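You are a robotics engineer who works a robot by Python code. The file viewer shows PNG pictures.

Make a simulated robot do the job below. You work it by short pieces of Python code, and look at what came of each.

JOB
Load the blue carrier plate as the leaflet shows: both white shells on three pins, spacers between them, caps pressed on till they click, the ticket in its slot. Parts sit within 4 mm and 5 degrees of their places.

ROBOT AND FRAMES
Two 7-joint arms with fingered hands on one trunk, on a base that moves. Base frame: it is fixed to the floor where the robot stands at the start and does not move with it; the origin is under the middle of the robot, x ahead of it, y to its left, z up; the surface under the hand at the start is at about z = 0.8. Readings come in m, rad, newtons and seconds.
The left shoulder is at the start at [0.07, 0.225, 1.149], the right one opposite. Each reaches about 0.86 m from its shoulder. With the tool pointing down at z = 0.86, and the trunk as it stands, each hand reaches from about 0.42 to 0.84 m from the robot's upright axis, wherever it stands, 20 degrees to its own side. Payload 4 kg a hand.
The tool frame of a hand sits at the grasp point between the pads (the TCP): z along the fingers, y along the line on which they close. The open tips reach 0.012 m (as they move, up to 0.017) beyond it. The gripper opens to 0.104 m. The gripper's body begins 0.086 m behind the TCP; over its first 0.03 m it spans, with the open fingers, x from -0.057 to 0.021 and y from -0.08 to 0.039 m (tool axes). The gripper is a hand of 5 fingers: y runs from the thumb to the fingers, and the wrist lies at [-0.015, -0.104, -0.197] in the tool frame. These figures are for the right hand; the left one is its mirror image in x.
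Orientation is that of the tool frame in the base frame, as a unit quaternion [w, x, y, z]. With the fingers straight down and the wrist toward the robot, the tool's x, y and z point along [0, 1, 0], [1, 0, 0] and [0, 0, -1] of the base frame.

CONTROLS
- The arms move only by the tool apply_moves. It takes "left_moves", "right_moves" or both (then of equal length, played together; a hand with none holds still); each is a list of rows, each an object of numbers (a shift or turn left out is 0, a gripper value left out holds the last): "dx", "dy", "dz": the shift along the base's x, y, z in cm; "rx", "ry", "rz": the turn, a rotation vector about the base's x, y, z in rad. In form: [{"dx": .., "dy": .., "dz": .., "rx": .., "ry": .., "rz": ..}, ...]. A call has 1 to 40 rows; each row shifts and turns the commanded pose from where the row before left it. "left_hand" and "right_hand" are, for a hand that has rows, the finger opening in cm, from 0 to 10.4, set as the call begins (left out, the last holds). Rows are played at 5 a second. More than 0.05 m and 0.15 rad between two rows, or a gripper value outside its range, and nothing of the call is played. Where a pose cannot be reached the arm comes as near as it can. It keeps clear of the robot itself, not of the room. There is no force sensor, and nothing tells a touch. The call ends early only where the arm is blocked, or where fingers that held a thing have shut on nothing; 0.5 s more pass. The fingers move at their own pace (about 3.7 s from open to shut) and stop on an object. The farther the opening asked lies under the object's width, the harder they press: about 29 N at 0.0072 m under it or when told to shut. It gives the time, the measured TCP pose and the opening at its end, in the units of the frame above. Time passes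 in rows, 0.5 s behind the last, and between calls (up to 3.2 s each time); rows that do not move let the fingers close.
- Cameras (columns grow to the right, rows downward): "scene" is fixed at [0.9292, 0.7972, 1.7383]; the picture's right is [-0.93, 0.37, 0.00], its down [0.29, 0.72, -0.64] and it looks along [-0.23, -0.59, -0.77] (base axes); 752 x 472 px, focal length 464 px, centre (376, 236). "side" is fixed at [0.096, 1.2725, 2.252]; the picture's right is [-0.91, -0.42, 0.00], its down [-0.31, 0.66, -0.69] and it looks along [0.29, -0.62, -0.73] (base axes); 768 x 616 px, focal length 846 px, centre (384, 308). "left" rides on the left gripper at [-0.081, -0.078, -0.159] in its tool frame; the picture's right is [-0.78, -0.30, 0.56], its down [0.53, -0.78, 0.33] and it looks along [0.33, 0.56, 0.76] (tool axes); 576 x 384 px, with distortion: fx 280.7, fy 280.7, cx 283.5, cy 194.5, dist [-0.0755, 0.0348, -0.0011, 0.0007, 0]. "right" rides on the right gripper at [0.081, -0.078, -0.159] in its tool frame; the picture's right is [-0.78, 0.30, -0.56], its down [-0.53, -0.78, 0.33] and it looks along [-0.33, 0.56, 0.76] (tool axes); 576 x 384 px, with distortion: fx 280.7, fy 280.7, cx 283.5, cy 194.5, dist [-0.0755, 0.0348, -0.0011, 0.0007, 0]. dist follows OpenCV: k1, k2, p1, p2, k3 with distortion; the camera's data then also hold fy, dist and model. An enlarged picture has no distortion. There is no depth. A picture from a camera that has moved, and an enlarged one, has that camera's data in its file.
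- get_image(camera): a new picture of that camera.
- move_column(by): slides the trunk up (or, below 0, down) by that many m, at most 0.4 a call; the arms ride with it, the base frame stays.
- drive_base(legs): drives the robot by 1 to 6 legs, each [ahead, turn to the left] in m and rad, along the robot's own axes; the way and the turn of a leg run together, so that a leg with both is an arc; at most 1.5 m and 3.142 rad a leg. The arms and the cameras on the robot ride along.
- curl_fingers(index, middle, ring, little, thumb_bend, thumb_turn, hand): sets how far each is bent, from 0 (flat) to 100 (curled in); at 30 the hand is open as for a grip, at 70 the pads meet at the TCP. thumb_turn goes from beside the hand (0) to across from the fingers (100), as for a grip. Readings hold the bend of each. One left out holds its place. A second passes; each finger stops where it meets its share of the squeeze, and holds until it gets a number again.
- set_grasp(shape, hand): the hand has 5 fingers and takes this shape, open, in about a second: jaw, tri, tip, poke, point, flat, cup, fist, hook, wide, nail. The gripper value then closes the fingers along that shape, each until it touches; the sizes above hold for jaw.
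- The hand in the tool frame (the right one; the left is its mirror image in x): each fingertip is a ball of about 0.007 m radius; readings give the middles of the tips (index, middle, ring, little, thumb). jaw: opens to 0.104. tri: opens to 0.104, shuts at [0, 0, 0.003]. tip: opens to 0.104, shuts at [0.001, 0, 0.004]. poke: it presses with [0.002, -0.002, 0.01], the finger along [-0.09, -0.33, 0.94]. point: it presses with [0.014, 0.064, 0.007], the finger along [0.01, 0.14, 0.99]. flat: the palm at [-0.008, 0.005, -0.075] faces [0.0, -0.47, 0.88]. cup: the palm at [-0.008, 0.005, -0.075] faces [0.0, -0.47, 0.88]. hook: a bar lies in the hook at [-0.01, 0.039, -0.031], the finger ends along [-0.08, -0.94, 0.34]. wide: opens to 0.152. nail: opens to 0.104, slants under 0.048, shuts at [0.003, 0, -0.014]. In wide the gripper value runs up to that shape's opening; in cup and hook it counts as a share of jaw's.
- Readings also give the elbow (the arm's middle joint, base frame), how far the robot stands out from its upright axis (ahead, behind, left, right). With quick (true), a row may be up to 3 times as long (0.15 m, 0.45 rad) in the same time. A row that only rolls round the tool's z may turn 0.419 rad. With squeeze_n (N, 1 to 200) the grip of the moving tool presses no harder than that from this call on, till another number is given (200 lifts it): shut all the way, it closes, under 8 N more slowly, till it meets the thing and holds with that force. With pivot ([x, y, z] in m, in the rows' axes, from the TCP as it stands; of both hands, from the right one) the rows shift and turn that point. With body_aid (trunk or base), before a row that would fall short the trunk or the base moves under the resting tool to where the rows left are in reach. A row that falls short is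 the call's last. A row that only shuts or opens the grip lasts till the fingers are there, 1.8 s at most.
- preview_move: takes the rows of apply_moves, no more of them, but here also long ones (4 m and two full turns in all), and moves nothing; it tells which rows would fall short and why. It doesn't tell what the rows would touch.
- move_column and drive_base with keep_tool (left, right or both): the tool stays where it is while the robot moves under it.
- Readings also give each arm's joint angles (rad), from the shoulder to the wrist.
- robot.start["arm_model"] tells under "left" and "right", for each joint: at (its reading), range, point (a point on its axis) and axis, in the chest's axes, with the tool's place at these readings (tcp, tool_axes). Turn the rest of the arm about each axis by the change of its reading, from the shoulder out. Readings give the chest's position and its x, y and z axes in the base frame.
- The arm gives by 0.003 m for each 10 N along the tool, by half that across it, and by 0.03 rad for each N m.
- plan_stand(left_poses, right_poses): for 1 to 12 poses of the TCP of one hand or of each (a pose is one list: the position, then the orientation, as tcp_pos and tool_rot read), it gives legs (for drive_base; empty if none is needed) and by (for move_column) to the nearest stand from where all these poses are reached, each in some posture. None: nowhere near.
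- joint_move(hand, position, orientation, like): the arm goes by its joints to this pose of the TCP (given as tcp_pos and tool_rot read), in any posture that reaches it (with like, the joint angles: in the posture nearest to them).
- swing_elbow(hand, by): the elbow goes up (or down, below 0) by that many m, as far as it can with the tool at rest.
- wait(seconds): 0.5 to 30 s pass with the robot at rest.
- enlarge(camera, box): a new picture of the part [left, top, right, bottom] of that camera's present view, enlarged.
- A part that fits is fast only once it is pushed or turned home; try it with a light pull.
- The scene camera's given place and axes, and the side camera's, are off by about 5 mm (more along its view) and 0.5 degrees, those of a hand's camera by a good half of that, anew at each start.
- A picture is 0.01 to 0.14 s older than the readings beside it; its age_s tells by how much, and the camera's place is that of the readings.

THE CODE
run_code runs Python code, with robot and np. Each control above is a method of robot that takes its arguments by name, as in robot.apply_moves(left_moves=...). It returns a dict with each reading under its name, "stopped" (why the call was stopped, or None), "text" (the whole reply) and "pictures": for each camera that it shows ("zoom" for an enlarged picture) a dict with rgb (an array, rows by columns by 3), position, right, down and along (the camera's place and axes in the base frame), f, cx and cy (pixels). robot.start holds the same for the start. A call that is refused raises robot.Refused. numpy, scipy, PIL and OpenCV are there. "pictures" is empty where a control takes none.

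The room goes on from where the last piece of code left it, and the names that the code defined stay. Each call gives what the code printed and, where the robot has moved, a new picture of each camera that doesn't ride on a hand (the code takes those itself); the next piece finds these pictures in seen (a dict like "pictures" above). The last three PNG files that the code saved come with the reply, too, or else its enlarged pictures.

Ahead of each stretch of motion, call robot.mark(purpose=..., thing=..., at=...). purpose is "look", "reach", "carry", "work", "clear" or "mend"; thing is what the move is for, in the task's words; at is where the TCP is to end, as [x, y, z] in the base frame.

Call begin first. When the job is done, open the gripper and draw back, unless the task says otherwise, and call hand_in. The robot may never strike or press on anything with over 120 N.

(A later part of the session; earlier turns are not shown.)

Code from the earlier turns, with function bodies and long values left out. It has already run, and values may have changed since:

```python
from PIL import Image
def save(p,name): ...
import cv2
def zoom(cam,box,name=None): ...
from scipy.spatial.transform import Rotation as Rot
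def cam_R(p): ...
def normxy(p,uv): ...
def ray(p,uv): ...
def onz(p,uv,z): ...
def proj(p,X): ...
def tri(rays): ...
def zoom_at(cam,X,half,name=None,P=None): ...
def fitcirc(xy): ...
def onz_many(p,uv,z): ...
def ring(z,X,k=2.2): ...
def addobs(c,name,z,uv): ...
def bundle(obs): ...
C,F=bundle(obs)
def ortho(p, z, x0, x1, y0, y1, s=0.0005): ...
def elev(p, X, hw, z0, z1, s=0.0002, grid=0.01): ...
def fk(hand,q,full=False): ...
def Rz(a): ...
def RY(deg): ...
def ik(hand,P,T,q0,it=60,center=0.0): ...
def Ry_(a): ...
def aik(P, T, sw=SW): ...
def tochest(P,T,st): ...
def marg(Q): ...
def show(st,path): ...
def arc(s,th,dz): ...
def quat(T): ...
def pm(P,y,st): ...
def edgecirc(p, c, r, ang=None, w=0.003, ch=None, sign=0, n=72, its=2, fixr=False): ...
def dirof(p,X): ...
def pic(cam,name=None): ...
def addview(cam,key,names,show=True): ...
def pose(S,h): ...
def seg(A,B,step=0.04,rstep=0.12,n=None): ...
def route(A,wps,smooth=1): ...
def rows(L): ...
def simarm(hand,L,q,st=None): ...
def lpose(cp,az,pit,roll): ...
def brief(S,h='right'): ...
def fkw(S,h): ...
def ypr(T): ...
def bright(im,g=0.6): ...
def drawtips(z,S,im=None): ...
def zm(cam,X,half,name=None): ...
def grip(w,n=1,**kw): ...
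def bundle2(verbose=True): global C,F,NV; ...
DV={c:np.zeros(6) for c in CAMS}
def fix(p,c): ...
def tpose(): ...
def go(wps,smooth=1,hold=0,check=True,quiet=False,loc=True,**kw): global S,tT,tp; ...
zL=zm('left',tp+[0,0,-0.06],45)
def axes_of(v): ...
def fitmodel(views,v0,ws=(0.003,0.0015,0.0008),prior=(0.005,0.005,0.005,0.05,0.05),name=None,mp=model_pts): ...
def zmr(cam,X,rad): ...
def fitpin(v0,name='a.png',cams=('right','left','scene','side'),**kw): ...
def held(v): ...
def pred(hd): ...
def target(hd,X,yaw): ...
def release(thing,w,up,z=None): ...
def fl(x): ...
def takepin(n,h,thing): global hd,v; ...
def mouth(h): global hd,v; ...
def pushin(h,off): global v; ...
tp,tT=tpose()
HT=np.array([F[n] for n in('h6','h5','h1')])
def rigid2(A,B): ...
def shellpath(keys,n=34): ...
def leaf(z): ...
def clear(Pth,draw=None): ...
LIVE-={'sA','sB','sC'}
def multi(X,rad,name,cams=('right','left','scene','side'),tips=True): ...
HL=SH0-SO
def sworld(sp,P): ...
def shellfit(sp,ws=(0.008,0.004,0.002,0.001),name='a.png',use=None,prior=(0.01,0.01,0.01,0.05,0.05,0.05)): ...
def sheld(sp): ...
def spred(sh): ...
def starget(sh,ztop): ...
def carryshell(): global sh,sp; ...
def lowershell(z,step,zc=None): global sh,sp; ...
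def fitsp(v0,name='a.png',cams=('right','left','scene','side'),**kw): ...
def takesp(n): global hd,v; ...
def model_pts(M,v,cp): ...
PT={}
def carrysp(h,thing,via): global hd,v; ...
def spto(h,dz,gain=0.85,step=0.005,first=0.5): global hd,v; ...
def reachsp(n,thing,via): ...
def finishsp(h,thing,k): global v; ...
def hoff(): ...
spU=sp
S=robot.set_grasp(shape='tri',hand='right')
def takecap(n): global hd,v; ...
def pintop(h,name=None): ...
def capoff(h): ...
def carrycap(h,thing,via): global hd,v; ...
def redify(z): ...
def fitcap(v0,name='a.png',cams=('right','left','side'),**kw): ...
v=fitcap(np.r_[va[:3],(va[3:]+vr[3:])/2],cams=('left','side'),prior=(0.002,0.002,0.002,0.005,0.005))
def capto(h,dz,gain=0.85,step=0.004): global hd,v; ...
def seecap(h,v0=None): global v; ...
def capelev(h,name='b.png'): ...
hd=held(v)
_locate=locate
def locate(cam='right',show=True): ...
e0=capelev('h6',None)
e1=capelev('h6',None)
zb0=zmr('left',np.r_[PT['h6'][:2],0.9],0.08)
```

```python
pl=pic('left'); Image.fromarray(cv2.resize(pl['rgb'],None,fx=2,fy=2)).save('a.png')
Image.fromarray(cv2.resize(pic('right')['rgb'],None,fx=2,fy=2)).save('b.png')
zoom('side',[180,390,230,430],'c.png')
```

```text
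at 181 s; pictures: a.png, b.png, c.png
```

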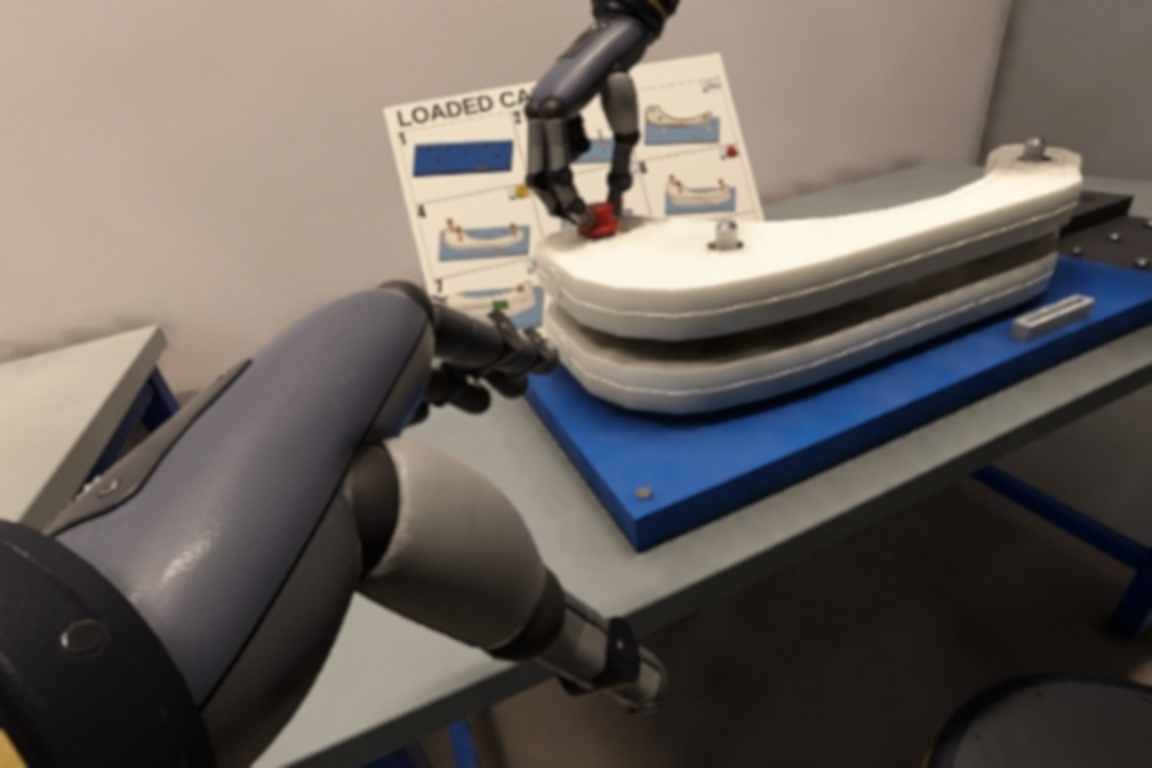

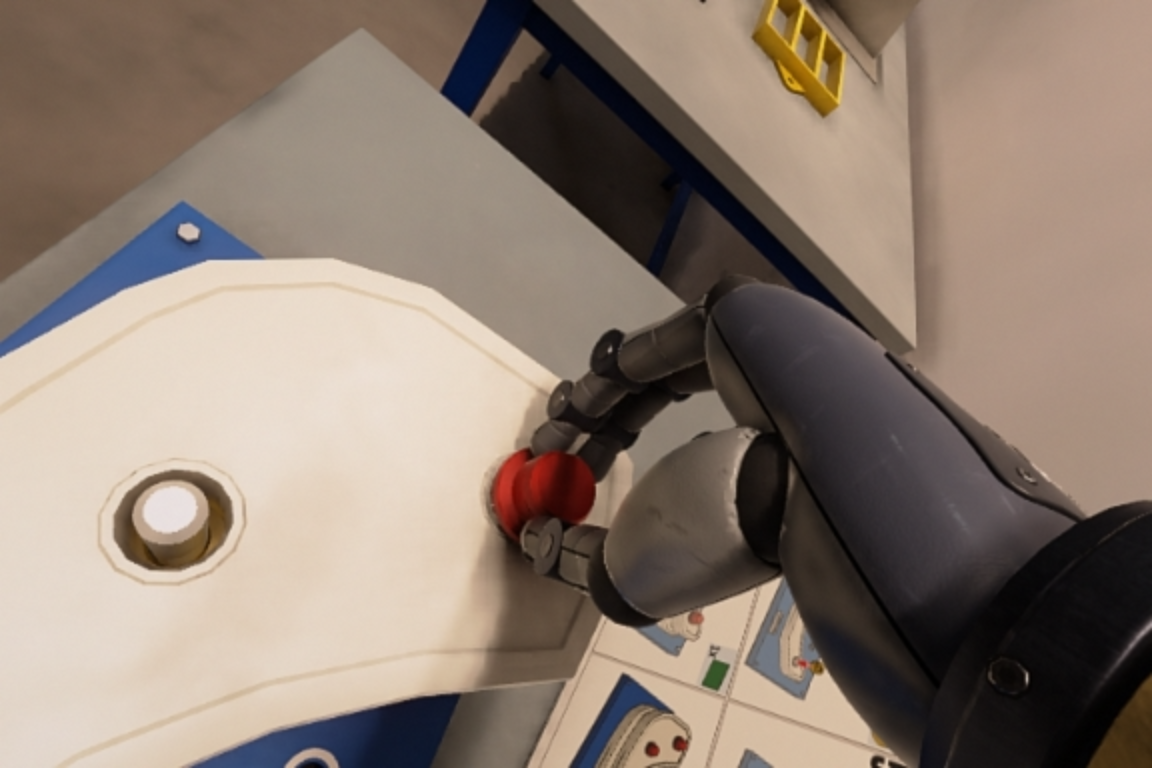

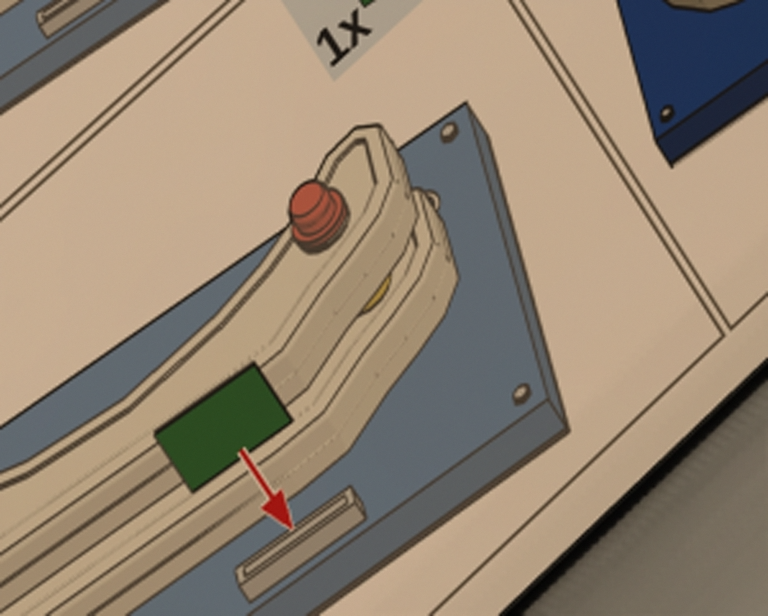

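```python
a=zoom('right',[333,300,363,320]); b=zoom('left',[250,138,271,152]); c=zoom('right',[315,360,357,388])
Image.fromarray(np.hstack([a['rgb'],b['rgb'],c['rgb']])).save('a.png')
```

```text
Traceback (most recent call last):
  File "code79", line 2, in <module>
    a=zoom('right',[333,300,363,320]); b=zoom('left',[250,138,271,152]); c=zoom('right',[315,360,357,388])
                                                                           ~~~~^^^^^^^^^^^^^^^^^^^^^^^^^^^
  File "code2", line 4, in zoom
    z=robot.enlarge(camera=cam,box=[int(b) for b in box])['pictures']['zoom']
      ~~~~~~~~~~~~~^^^^^^^^^^^^^^^^^^^^^^^^^^^^^^^^^^^^^^
Refused: 388 is not a number from 0 to 384
at 181 s; pictures: 1917_zoom.png, 1918_zoom.png
```

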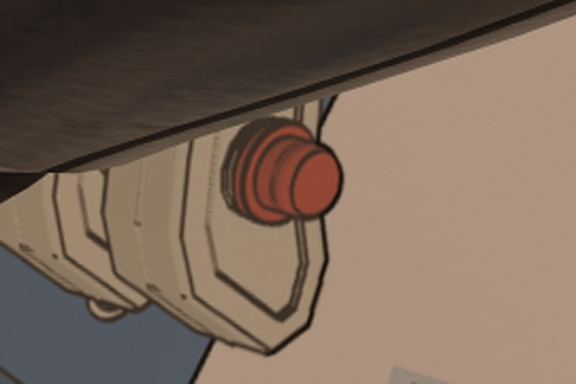

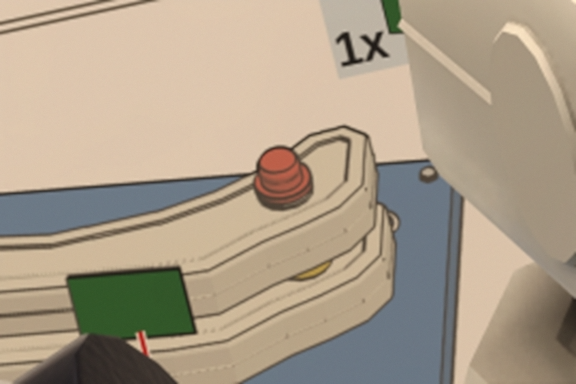

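```python
go([(tp+[0.0008,0.0002,-0.0095],tT,0.0035)],smooth=0,loc=False)
off=seecap('h6',np.r_[PT['h6'][:2],0.9705,0,0])
release('first cap',4.2,0.04)
locate('left'); v=fitcap(np.r_[PT['h6'][:2],0.9705,0,0],cams=('left','side','scene'))
sp=shellfit(spU,use=[('scene',1),('side',1),('side',2)],ws=(0.003,0.002,0.001),name='b.png',prior=(0.01,0.01,0.01,0.003,0.003,0.05)); print('hole off',((sworld(sp,HL)-HT)[:,:2]*1000).round(1).tolist())
pintop('h5');
```

```text
t 182.3 rows 3 stopped None | tcp [0.6984 0.4629 0.9658] err [0.1 1.3 4.9] rot [ 1.4 -1.4  1.7] w 0.0157
  tips [[0.009, 0.0148, 0.0039], [-0.0091, 0.0143, 0.003], [-0.0005, -0.0172, 0.0031]] q [ 0.66  0.15 -0.6   1.15  0.71 -1.07 -0.42] el [0.595, 0.0755, 1.1557] trunk 0.042
fit [ 0.6984  0.4633  0.9704 -0.0003 -0.0075] [(46, 0.13), (35, 0.11), (29, 0.24)]
fit [ 0.6981  0.4633  0.9705 -0.0014 -0.0099] [(35, 0.1), (25, 0.24)]
off [ -0.165    0.3032 -13.8998] (array([ 0.0003,  0.0004, -0.0047]), array([ 0.0115, -0.0238, -0.9997]))
t 184.3 rows 3 stopped None | tcp [0.6965 0.4604 1.0036] err [-1.8 -2.5 -2.3] rot [-2.   2.6 -2.9] w 0.0418
fit [0.6981 0.4631 0.9707 0.0127 0.0153] [(48, 0.18), (33, 0.17), (21, 0.09)]
fit [ 0.5684  0.3044  0.9453 -0.0001 -0.0005  0.0004] [(32, 0.17), (35, 0.14), (37, 0.1)]
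holes [[0.6992, 0.4625, 0.9452], [0.6069, 0.4073, 0.9452], [0.5935, 0.0519, 0.9457]] up [-1.1  1.5]
hole off [[1.5, -0.4], [1.3, 0.0], [-0.0, 0.1]]
fit [0.6053 0.407  0.9635 0.0011 0.0032] [(23, 0.08), (39, 0.22), (41, 0.09)]
h5 moved [-0.2 -0.2  0.2]
at 184 s; pictures: scene, side, a.png, b.png
```

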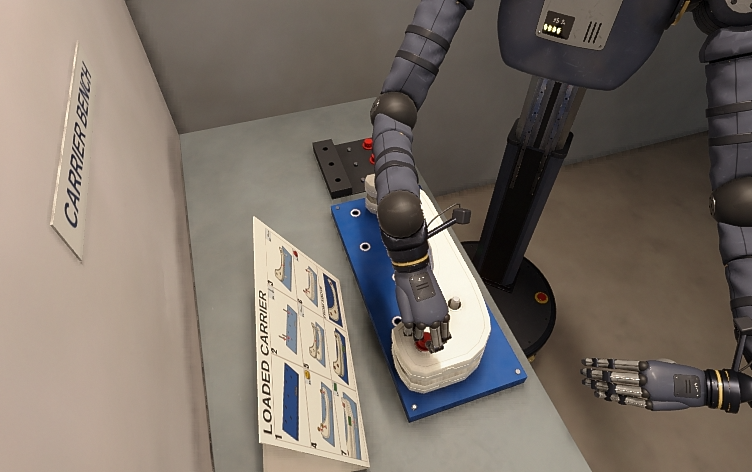

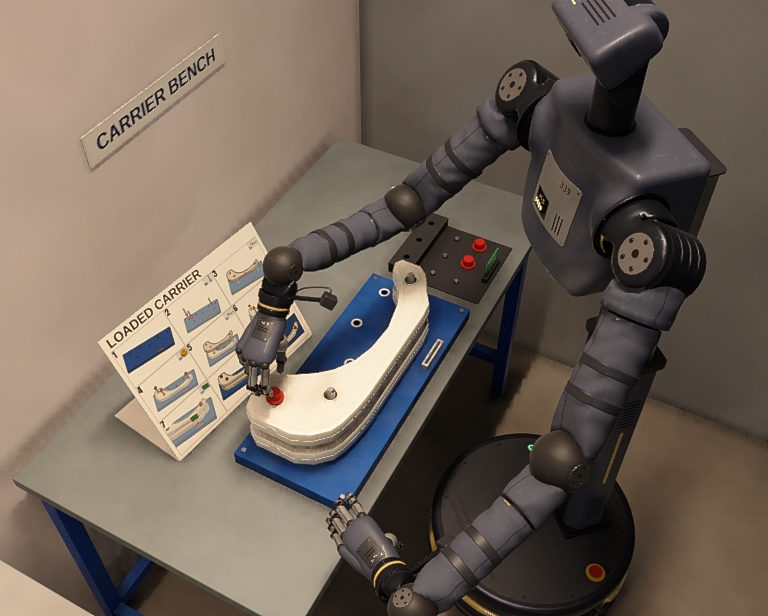

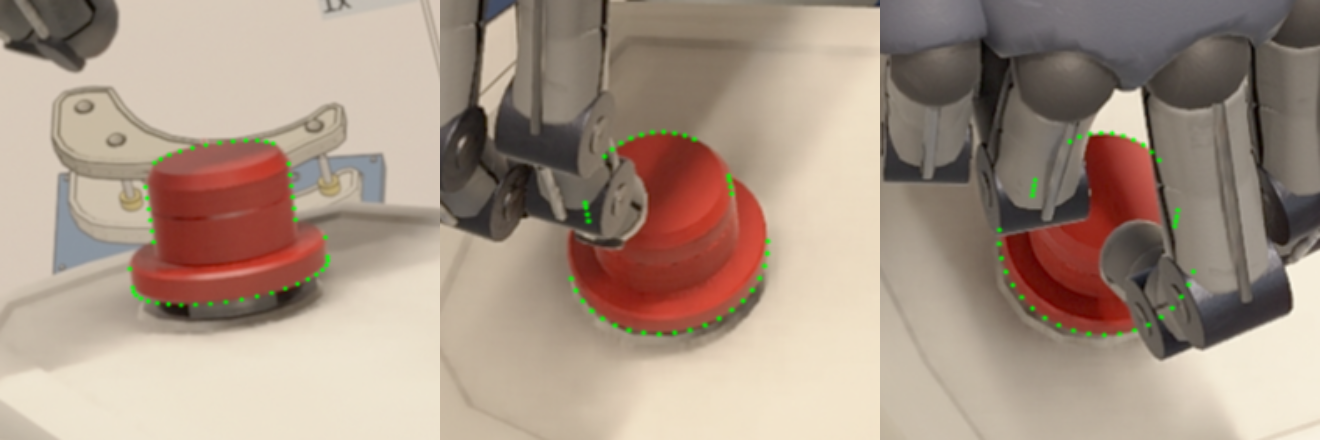

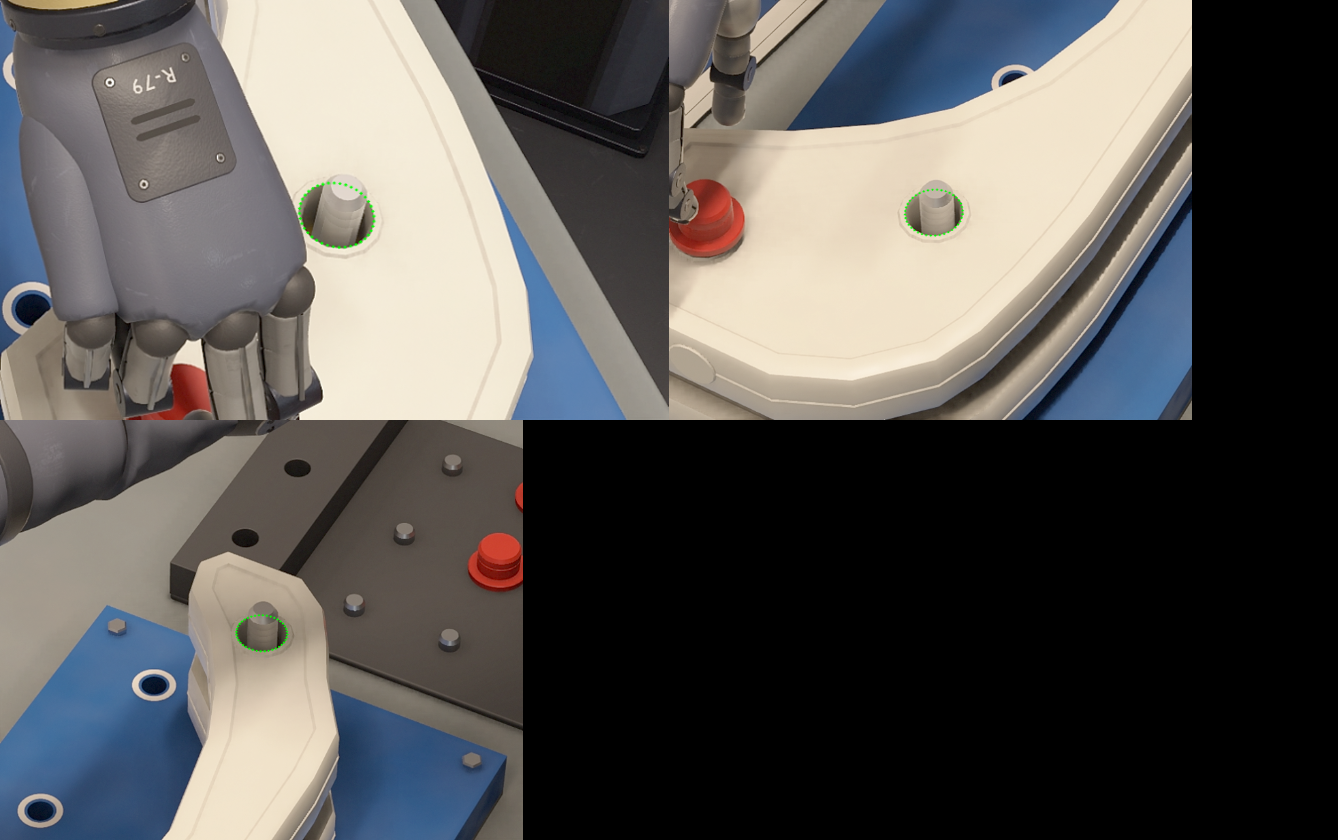

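```python
def reachcap(n,thing,via):
    X=F[n]; robot.mark(purpose='reach',thing=thing,at=fl([X[0],X[1],0.8225]))
    go([(p,RY(90),0.046) for p in via]+[(np.r_[X[0]+0.006,X[1]+0.008,0.89],RY(90),0.046),(np.r_[X[0],X[1]+0.001,0.848],RY(90),0.022)],smooth=1,right_hand=4.2)
reachcap('cap1','second cap',[(0.67,-0.01,1.003),(0.60,-0.12,0.955)])
takecap('cap1'); assert 0.014<S['right_gripper_width']<0.024
carrycap('h5','second cap',[(0.575,-0.14,0.925),(0.64,-0.04,1.005)])
```

```text
locate right ['cap1'] shift [-0.5 -1.1 -0.7] [-0.2 -0.2  0. ] max res 0.1
t 188.8 rows 20 stopped None | tcp [ 0.5411 -0.1846  0.8446] err [ 1.7  0.9 -3.4] rot [ 3.5 -0.6 -1.5] w 0.0418
  tips [[0.0089, 0.028, 0.0038], [-0.0091, 0.0284, 0.0038], [0.0001, -0.0295, 0.0028]] q [-0.91  0.22  0.72  1.66  1.46 -1.22 -1.9 ] el [0.2843, -0.2665, 1.1951] trunk 0.042
t 189.7 rows 3 stopped None | tcp [ 0.5394 -0.1864  0.8249] err [-0.   0.1  2.4] rot [-0.1  0.1 -1.2] w 0.0418
cap top in tool [-0.     -0.0001 -0.0024]
locate right [] shift [0. 0. 0.] [0. 0. 0.] max res None
t 192.0 rows 1 stopped None | tcp [ 0.5391 -0.1858  0.8252] err [-0.3  0.7  0.4] rot [ 0.2 -0.4 -0.1] w 0.0186
  tips [[0.0078, 0.0164, 0.0034], [-0.0101, 0.0163, 0.0035], [-0.0006, -0.0176, 0.0032]] q [-0.87  0.22  0.7   1.58  1.46 -1.2  -1.94] el [0.2917, -0.2591, 1.1849] trunk 0.042
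fit [ 0.5389 -0.1845  0.8287 -0.0148  0.0264] [(48, 0.1), (24, 0.15)]
(array([ 0.0002,  0.0013, -0.0034]), array([ 0.0144,  0.0265, -0.9995]))
locate right ['h4'] shift [-0.8  0.9 -0.4] [ 0.4 -0.2  0.1] max res 0.1
t 196.7 rows 21 stopped None | tcp [0.6077 0.4068 0.9867] err [ 2.1  1.  -1.2] rot [ 0.2 -1.5 -1.3] w 0.0182
  tips [[0.0089, 0.017, 0.0043], [-0.0101, 0.0163, 0.0035], [-0.0005, -0.0162, 0.0033]] q [ 0.38  0.21 -0.58  1.67  0.53 -1.24 -0.22] el [0.5508, 0.0079, 1.109] trunk 0.042
fit [ 0.6077  0.4083  0.99   -0.0225  0.0453] [(49, 0.11), (34, 0.27), (27, 0.14)]
off [2.72   0.1702 5.6723] (array([ 0.    ,  0.0015, -0.0033]), array([ 0.0207,  0.0456, -0.9987]))
at 197 s; pictures: scene, side, a.png
```

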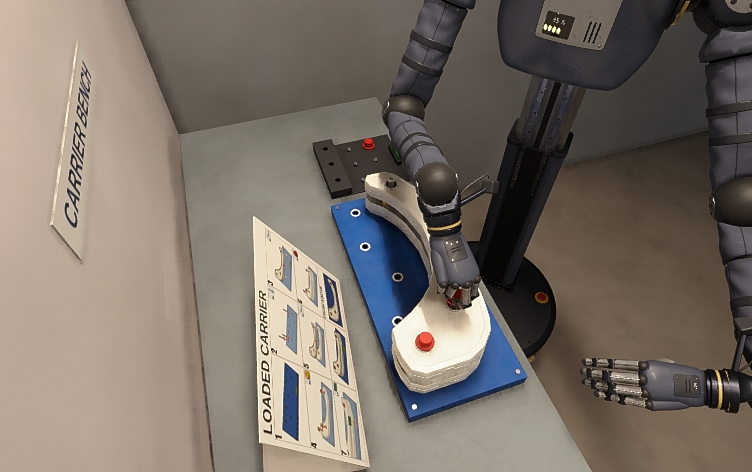

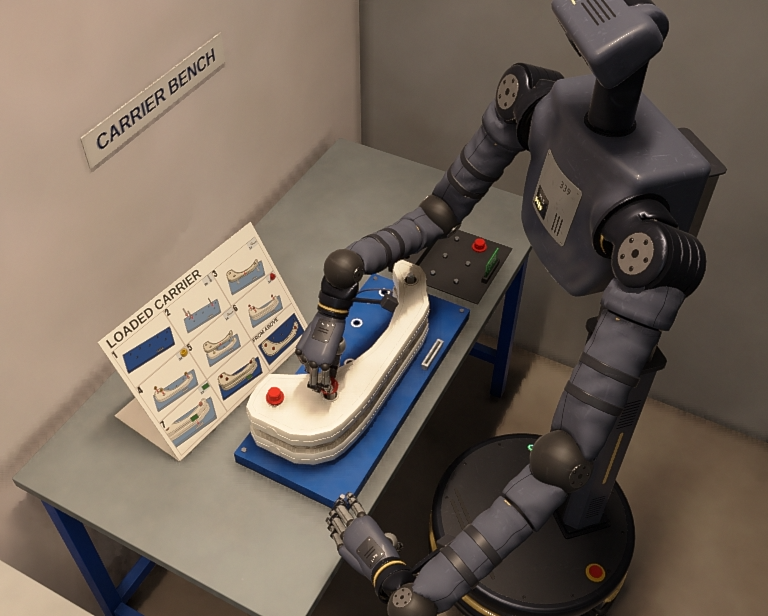

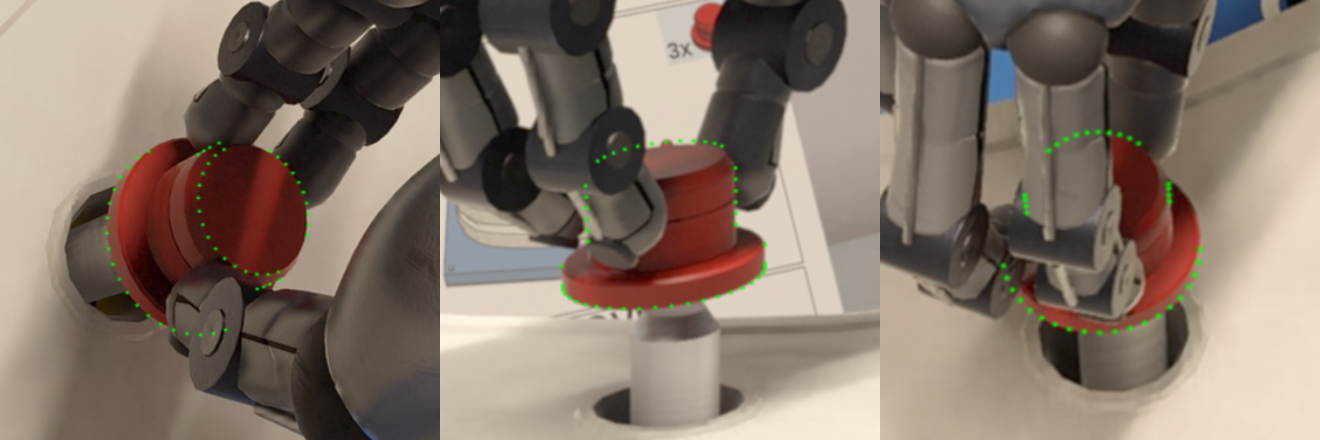

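```python
def presscap(h,thing,off):
    global hd
    hd=held(v); robot.mark(purpose='work',thing=thing,at=fl(tp-[0,0,0.014+off[2]]))
    d=np.r_[-0.8*off[:2],0]; Tg=target(hd,PT[h],ypr(tT)[0])[1]
    go([(tp+d+[0,0,-0.003-off[2]],Tg),(tp+d+[0,0,-0.015-off[2]],Tg,0.004),(tp+d+[0,0,-0.0225-off[2]],Tg,0.0026)],smooth=0,squeeze_n=26,right_hand=0)
    return seecap(h,np.r_[PT[h][:2],0.971,0,0])
LIVE.discard('pin4'); off=capto('h5',0.0)
if np.hypot(*off[:2])<0.002 and np.hypot(*v[3:])<0.04:
    off=presscap('h5','second cap',off); e0=capelev('h5')
```

```text
t 197.6 rows 2 stopped None | tcp [0.6045 0.4071 0.9808] err [-1.3  1.1 -0.2] rot [-5.5  2.7  2.8] w 0.0183
fit [ 0.6043  0.4081  0.9836 -0.0085 -0.0094] [(49, 0.11), (34, 0.11), (26, 0.26)]
fit [ 0.6047  0.4078  0.9834 -0.0068 -0.0116] [(38, 0.12), (28, 0.23)]
off [-0.5963  0.8348 -0.9609] (array([-0.0002,  0.0008, -0.0026]), array([ 0.0302,  0.0285, -0.9991]))
locate right ['h4'] shift [-0.1  2.4  0.4] [ 0.6  0.2 -0.1] max res 0.2
t 199.2 rows 7 stopped None | tcp [0.6055 0.4063 0.9674] err [ 0.6 -0.1  8.2] rot [14.6 -6.5 -1.1] w 0.0163
  tips [[0.01, 0.0155, 0.0024], [-0.008, 0.0149, 0.0024], [-0.0013, -0.0167, 0.0028]] q [ 0.35  0.22 -0.57  1.63  0.56 -1.14 -0.26] el [0.5469, 0.0017, 1.1071] trunk 0.042
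fit [ 0.6057  0.4079  0.9702 -0.0035 -0.0043] [(46, 0.06), (37, 0.28), (18, 0.37)]
fit [ 0.6063  0.4074  0.97   -0.003  -0.0032] [(39, 0.27), (23, 0.54)]
off [  0.8394   0.2849 -14.3243] (array([-0.0007,  0.0012, -0.0025]), array([ 0.0267,  0.0399, -0.9988]))
at 199 s; pictures: scene, side, a.png, b.png
```

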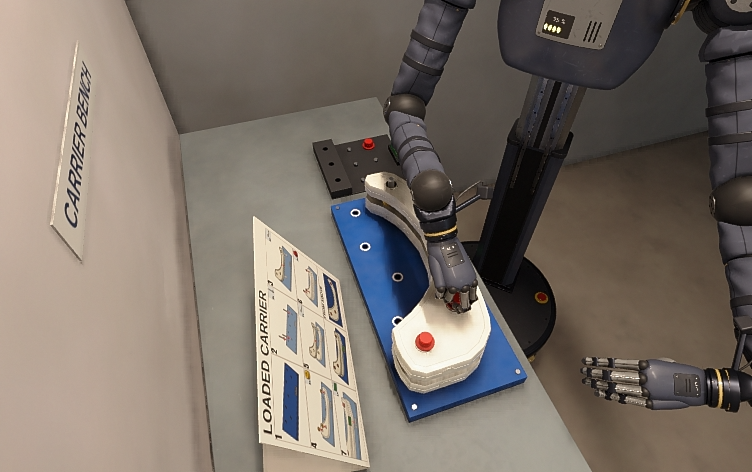

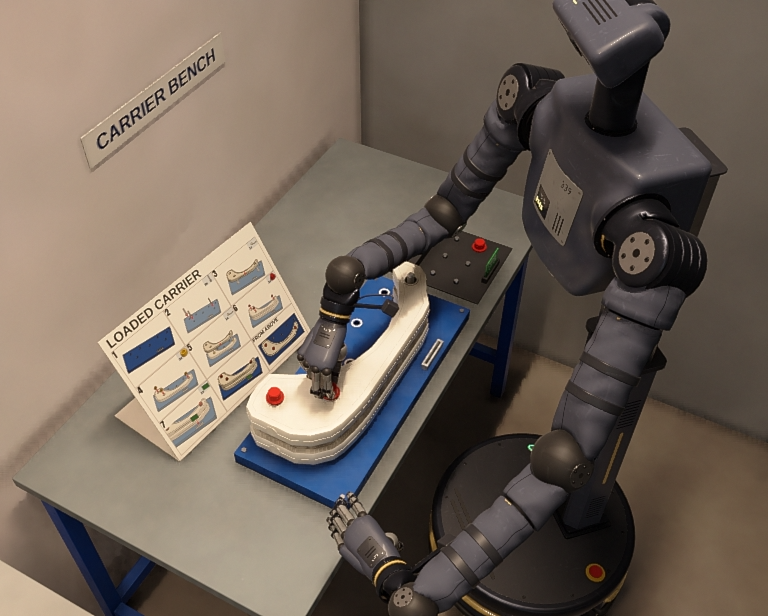

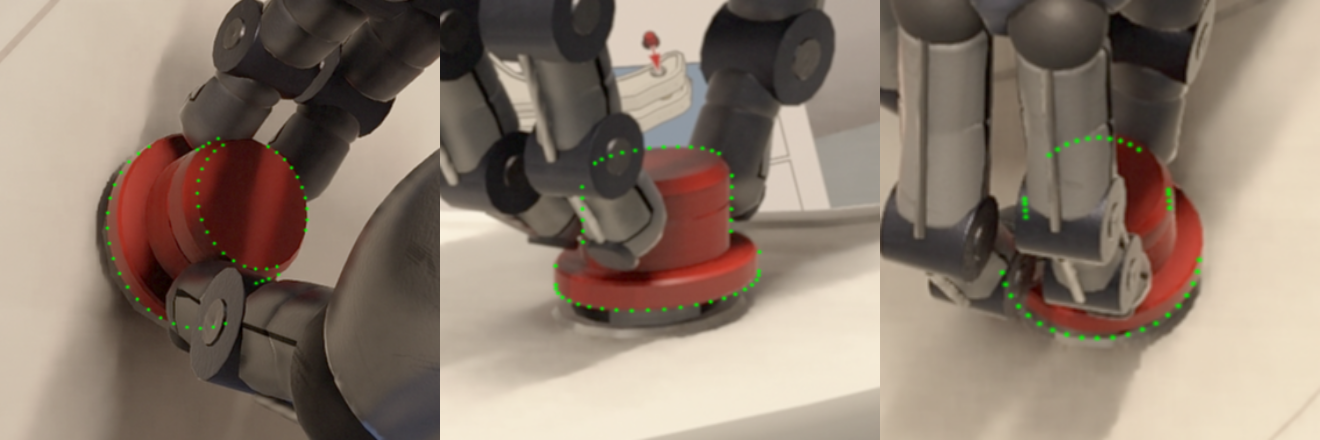

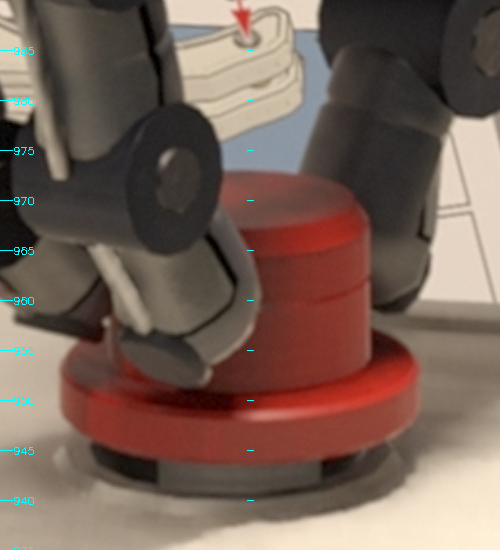

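```python
go([(tp+[0.0005,0,0.0145],tT,0.004)],smooth=0)
off=seecap('h5',np.r_[PT['h5'][:2],0.9725,0,0]); Image.fromarray(np.hstack([e0,capelev('h5',None)])).save('b.png')
```

```text
locate right ['h4'] shift [-0.2  1.1  0. ] [ 0.3  0.1 -0. ] max res 0.1
t 200.5 rows 4 stopped None | tcp [0.6059 0.4051 0.9712] err [ -0.2  -1.2 -10.8] rot [-10.8   4.9   0.4] w 0.0163
  tips [[0.0067, 0.0165, 0.0043], [-0.008, 0.0149, 0.0024], [-0.0004, -0.0173, 0.0033]] q [ 0.35  0.22 -0.57  1.65  0.56 -1.17 -0.25] el [0.5478, 0.0008, 1.1012] trunk 0.042
fit [ 0.6054  0.4061  0.9732  0.0129 -0.0016] [(47, 0.11), (34, 0.18), (23, 0.29)]
fit [ 0.6052  0.406   0.9732  0.0135 -0.0026] [(38, 0.21), (25, 0.22)]
off [ -0.5348  -1.0879 -11.0976] (array([ 0.0007,  0.001 , -0.002 ]), array([ 0.0151,  0.0297, -0.9994]))
at 201 s; pictures: scene, side, a.png, b.png
```

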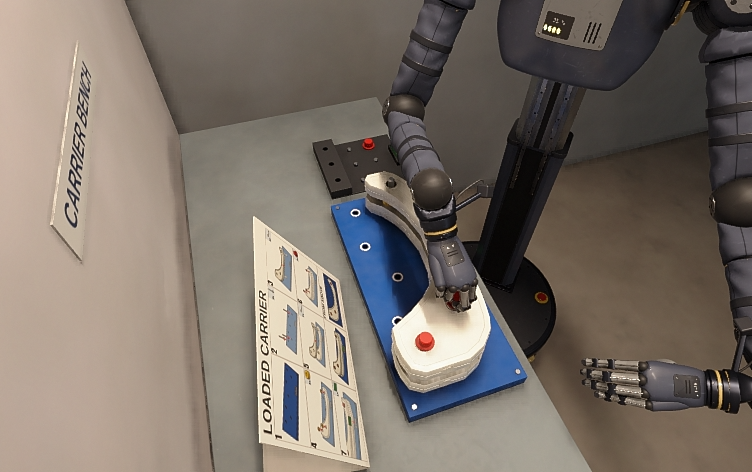

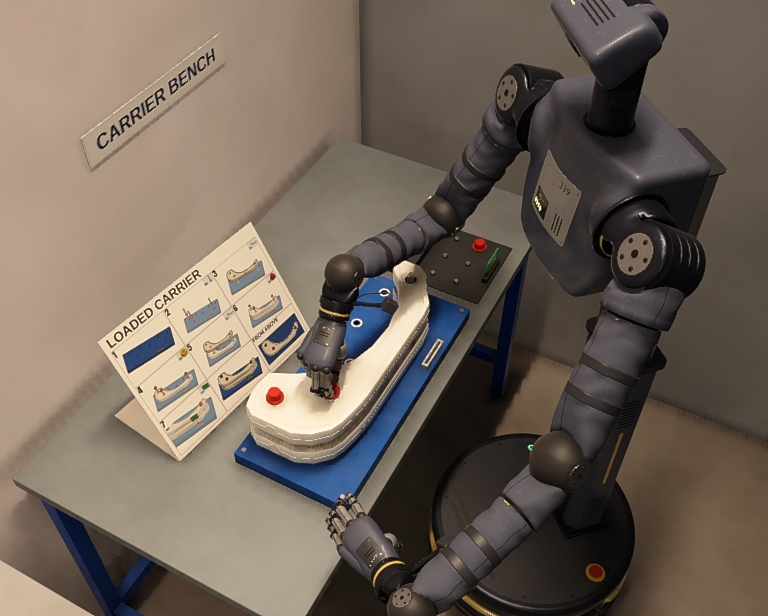

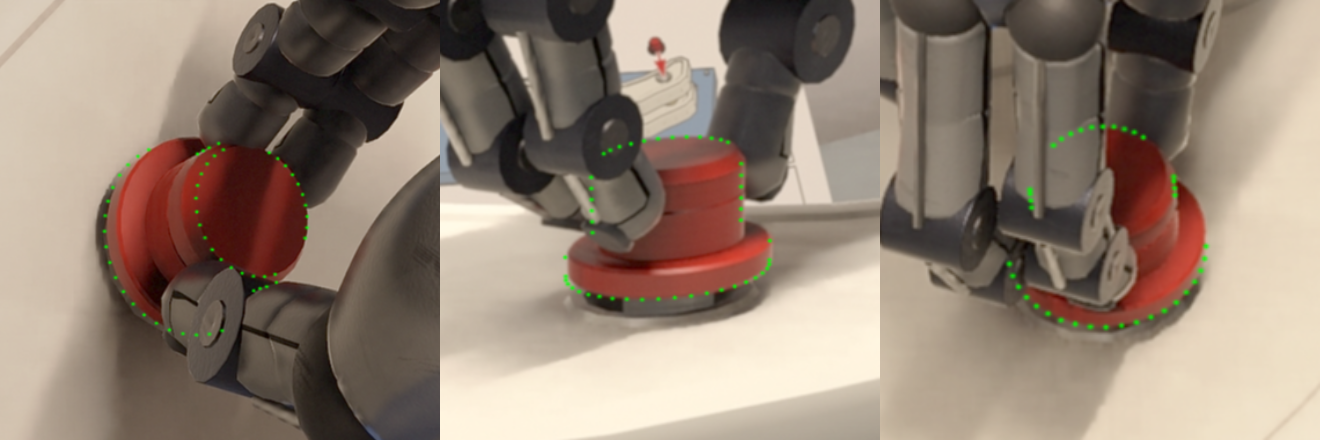

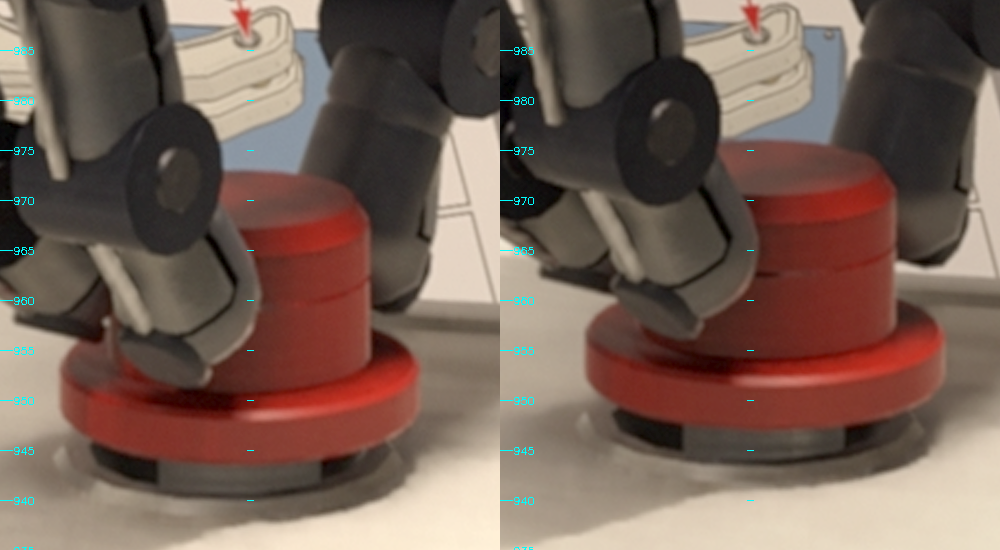

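```python
go([(tp+[0,0.0003,-0.009],tT,0.0035)],smooth=0,loc=False,quiet=True)
off=seecap('h5',np.r_[PT['h5'][:2],0.9705,0,0]); assert off[2]<-0.013
release('second cap',4.2,0.04)
reachcap('cap2','third cap',[(0.63,-0.02,1.005),(0.585,-0.16,0.955)])
locate('left')
for h in('h6','h5'): fitcap(np.r_[PT[h][:2],0.9705,0,0],cams=('left','side','scene'),name=None)
PT['h1']=(PT['h1']+pintop('h1'))/2
X=F['cap2']; go([(np.r_[X[:2],0.836],RY(90)),(np.r_[X[:2],0.8215],RY(90),0.0075)],smooth=0,quiet=True)
e=tT.T@(X-tp); print('cap top in tool',e); assert abs(e[0])<0.003 and abs(e[1])<0.0035 and -0.0075<e[2]<-0.002
LIVE.discard('cap2'); grip(0,squeeze_n=15); assert 0.014<S['right_gripper_width']<0.024
v=fitcap(np.r_[X,0,0],cams=('right','side'),prior=(0.003,0.003,0.001,0.02,0.02))
carrycap('h1','third cap',[(0.565,-0.19,0.925),(0.60,-0.07,1.0)])
```

```text
t 201.3 rows 3 stopped None | tcp [0.6057 0.4056 0.9677] err [-0.2  0.2  5.6] rot [ 5.  -2.2 -0.2] w 0.0163
fit [ 0.6052  0.4066  0.9703 -0.0026 -0.0134] [(47, 0.11), (31, 0.16), (26, 0.39)]
fit [ 0.6067  0.4064  0.9701  0.0004 -0.0117] [(39, 0.26), (27, 0.18)]
off [  1.2649  -0.5571 -14.2548] (array([-0.001 ,  0.0008, -0.0023]), array([ 0.026 ,  0.0257, -0.9993]))
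t 203.2 rows 3 stopped None | tcp [0.6066 0.405  1.006 ] err [ 0.9 -0.6 -1.8] rot [-10.3   1.5   2.9] w 0.0414
locate right ['cap2', 'h0'] shift [ 0.2 -0.5 -1.2] [-0.  -0.9 -0.7] max res 0.3
t 207.5 rows 19 stopped None | tcp [ 0.5374 -0.2581  0.8471] err [ 1.5 -2.6 -0.9] rot [ 4.9  1.2 -2.1] w 0.0414
  tips [[0.0078, 0.028, 0.0039], [-0.0093, 0.0271, 0.0043], [-0.0002, -0.0292, 0.0038]] q [-0.89  0.24  0.88  1.46  1.51 -1.38 -2.08] el [0.2968, -0.2655, 1.1929] trunk 0.042
fit [0.698  0.4632 0.9707 0.0008 0.0172] [(46, 0.2), (36, 0.27), (32, 0.13)]
fit [ 0.6062  0.407   0.9706 -0.0107  0.0077] [(45, 0.22), (32, 0.29), (32, 0.14)]
fit [0.5935 0.0517 0.9634 0.0028 0.0008] [(22, 0.11), (46, 0.12), (42, 0.24)]
h1 moved [-0.2 -0.3 -0.2]
t 208.4 rows 3 stopped None | tcp [ 0.5349 -0.2547  0.8223] err [-0.9  1.8  0.8] rot [ 3.1  2.5 -1.7] w 0.0414
cap top in tool [-0.0009 -0.0018 -0.0049]
locate right ['h0'] shift [ 0.4 -0.5 -0.5] [-0.3 -0.1  0.1] max res 0.1
t 210.1 rows 1 stopped None | tcp [ 0.5344 -0.2549  0.8224] err [-0.6 -0.3  0.1] rot [-0.8  0.4  0.1] w 0.0176
  tips [[0.0088, 0.015, 0.0047], [-0.0088, 0.0174, 0.0042], [0.0015, -0.0171, 0.0032]] q [-0.84  0.24  0.85  1.39  1.49 -1.35 -2.13] el [0.3033, -0.2599, 1.1813] trunk 0.042
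fit [ 0.5367 -0.2538  0.8283 -0.0096  0.0257] [(45, 0.08), (17, 0.31)]
locate right ['h4'] shift [0.  0.4 0.5] [ 0.3  0.2 -0. ] max res 0.1
t 213.4 rows 14 stopped None | tcp [0.5899 0.051  0.9858] err [-1.4  0.3  0.1] rot [-3.7 -2.3  3.8] w 0.017
  tips [[0.0079, 0.0139, 0.0039], [-0.0088, 0.0174, 0.0042], [-0.0001, -0.0166, 0.0031]] q [-0.62  0.28  0.42  2.31  0.99 -1.39 -0.94] el [0.3529, -0.2254, 1.1377] trunk 0.042
fit [0.5938 0.0519 0.9914 0.0118 0.0307] [(45, 0.1), (37, 0.21), (23, 0.29)]
off [-0.0871 -0.5234  6.8928] (array([-0.0038,  0.0009, -0.0057]), array([-0.0114,  0.0292, -0.9995]))
at 213 s; pictures: scene, side, a.png
```

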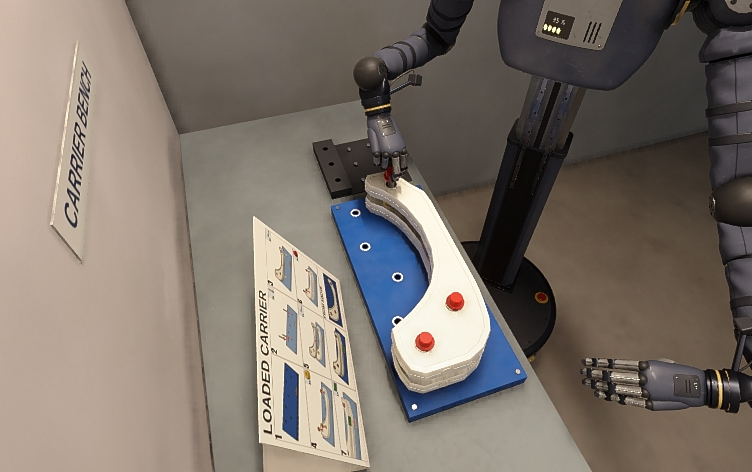

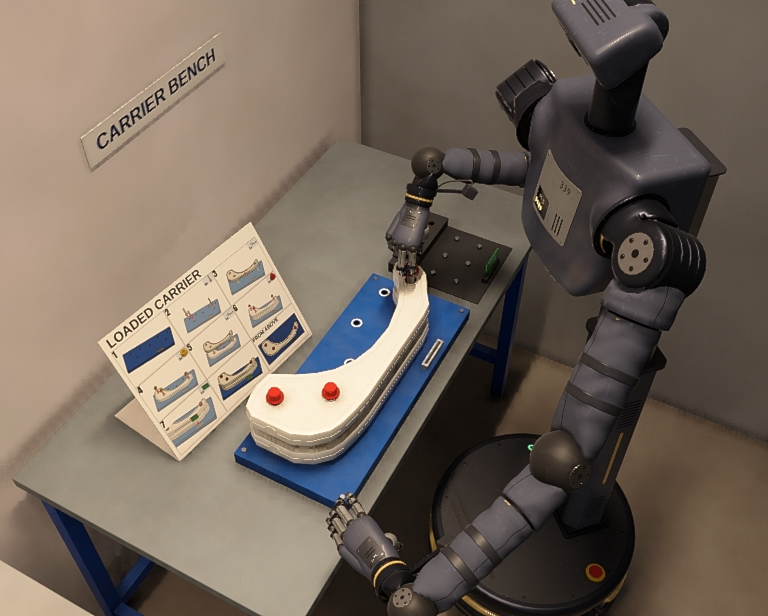

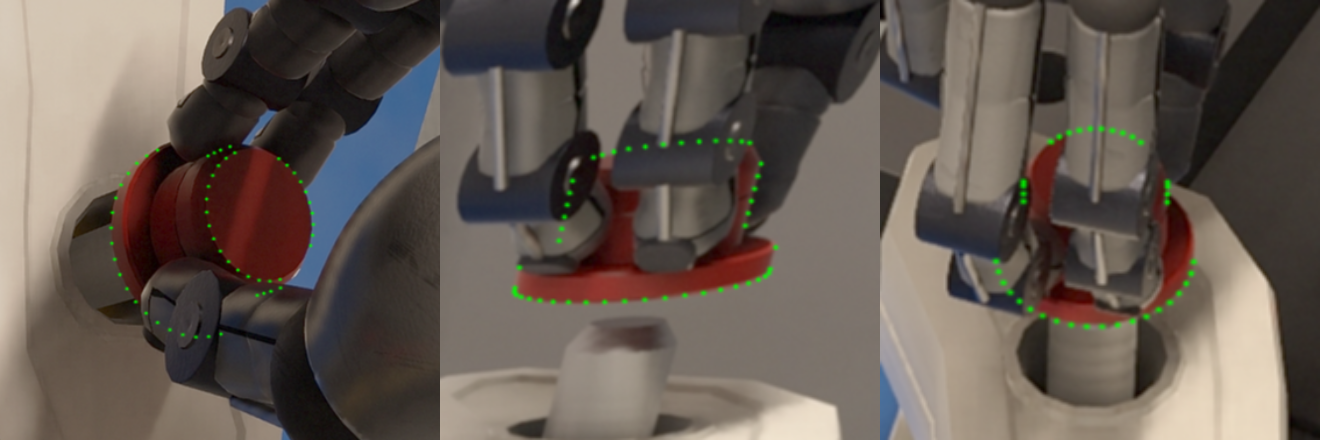

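```python
LIVE.discard('pin5'); off=capto('h1',0.0)
if np.hypot(*off[:2])<0.002 and np.hypot(*v[3:])<0.045:
    hd=held(v); robot.mark(purpose='work',thing='third cap',at=fl(tp-[0,0,0.014+off[2]]))
    d=np.r_[-0.8*off[:2],0]; Tg=target(hd,PT['h1'],ypr(tT)[0])[1]
    go([(tp+d+[0,0,-0.003-off[2]],Tg),(tp+d+[0,0,-0.015-off[2]],Tg,0.004),(tp+d+[0,0,-0.022-off[2]],Tg,0.0026)],smooth=0,squeeze_n=19,right_hand=0)
    off=seecap('h1',np.r_[PT['h1'][:2],0.971,0,0]); e0=capelev('h1')
```

```text
t 214.2 rows 2 stopped None | tcp [0.5903 0.0496 0.9788] err [ 0.5 -1.4 -0. ] rot [ 2.3 -1.1  1.4] w 0.017
fit [ 0.5942  0.0507  0.984   0.0043 -0.0136] [(47, 0.08), (28, 0.18), (22, 0.17)]
fit [ 0.5941  0.0508  0.984   0.0069 -0.0134] [(29, 0.27), (22, 0.17)]
off [ 0.3331 -0.7361 -0.5139] (array([-0.0038,  0.0013, -0.0052]), array([-0.0192,  0.0181, -0.9997]))
locate right ['h4'] shift [ 0.1 -0.3 -0.3] [-0.2 -0.1  0. ] max res 0.0
t 215.9 rows 7 stopped None | tcp [0.5887 0.0531 0.9645] err [-1.4  2.9  7.3] rot [ 7.5 -4.1 -1.5] w 0.017
  tips [[0.0083, 0.0126, 0.003], [-0.0099, 0.0159, 0.0044], [-0.0008, -0.0171, 0.0025]] q [-0.63  0.24  0.4   2.25  0.98 -1.32 -1.03] el [0.3381, -0.2192, 1.1359] trunk 0.042
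fit [ 0.5938  0.0538  0.9702 -0.0087  0.009 ] [(43, 0.1), (25, 0.18), (17, 0.34)]
fit [ 0.5943  0.0536  0.9702 -0.0104  0.0091] [(31, 0.27), (18, 0.34)]
off [  0.8825   1.5752 -14.3142] (array([-0.0057,  0.0005, -0.0055]), array([-0.013 ,  0.0347, -0.9993]))
at 216 s; pictures: scene, side, a.png, b.png
```

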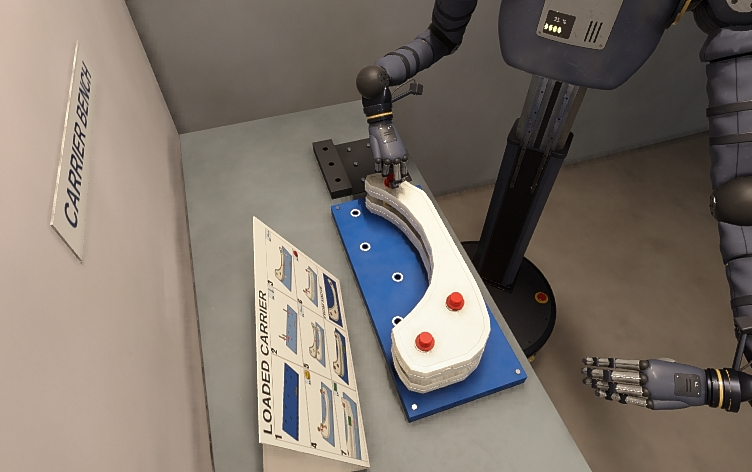

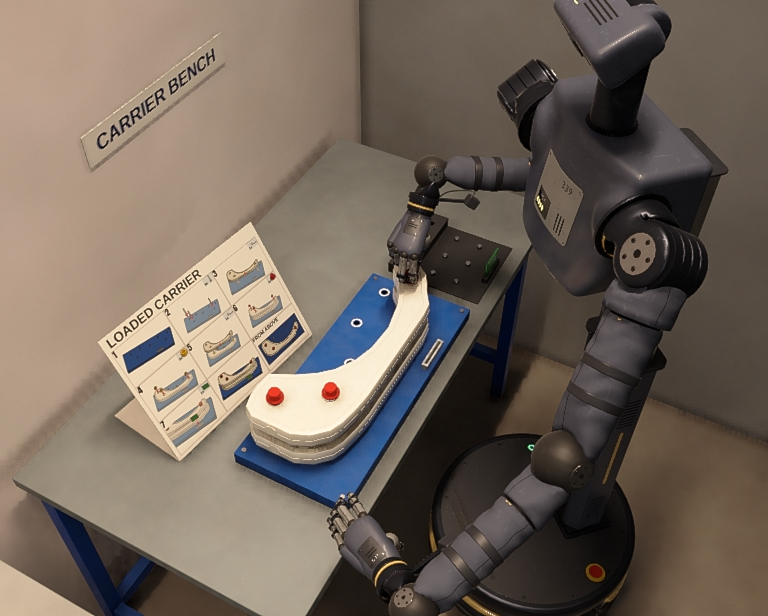

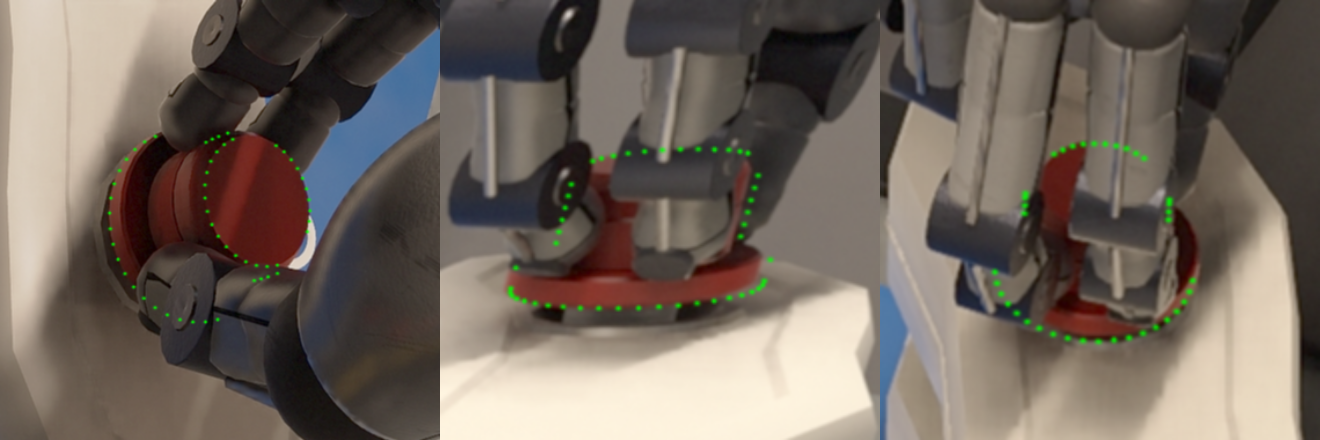

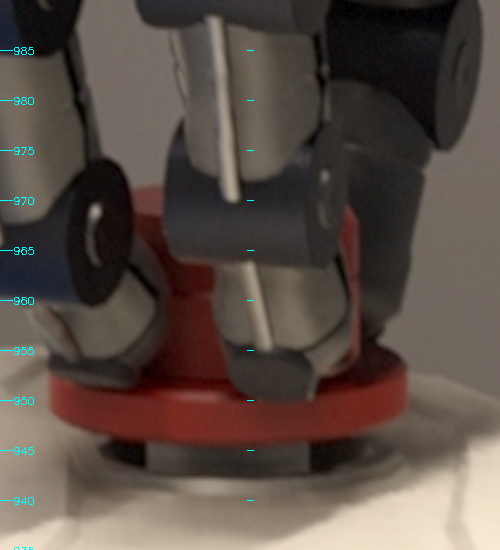

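```python
go([(tp+[0,0,0.012],tT,0.004)],smooth=0)
off=seecap('h1',np.r_[PT['h1'][:2],0.9725,0,0]); Image.fromarray(np.hstack([e0,capelev('h1',None)])).save('b.png')
```

```text
locate right ['h4'] shift [-0.6  0.4  0.1] [ 0.3 -0.1 -0.1] max res 0.1
t 217.0 rows 3 stopped None | tcp [0.5899 0.0527 0.9666] err [ 1.1 -0.5 -9.9] rot [-7.4  5.4  1.8] w 0.0164
  tips [[0.0087, 0.0132, 0.0028], [-0.0094, 0.0175, 0.0034], [-0.0005, -0.0171, 0.0026]] q [-0.63  0.24  0.41  2.26  0.98 -1.33 -1.02] el [0.3403, -0.2226, 1.1363] trunk 0.042
fit [ 0.5938  0.0537  0.9724 -0.0049  0.0399] [(46, 0.16), (35, 0.28), (21, 0.25)]
fit [ 0.5933  0.0536  0.9723 -0.0064  0.0403] [(36, 0.24), (21, 0.16)]
off [ -0.1955   0.9336 -12.1928] (array([-0.0035,  0.001 , -0.0056]), array([-0.0118,  0.0585, -0.9982]))
at 217 s; pictures: scene, side, a.png, b.png
```

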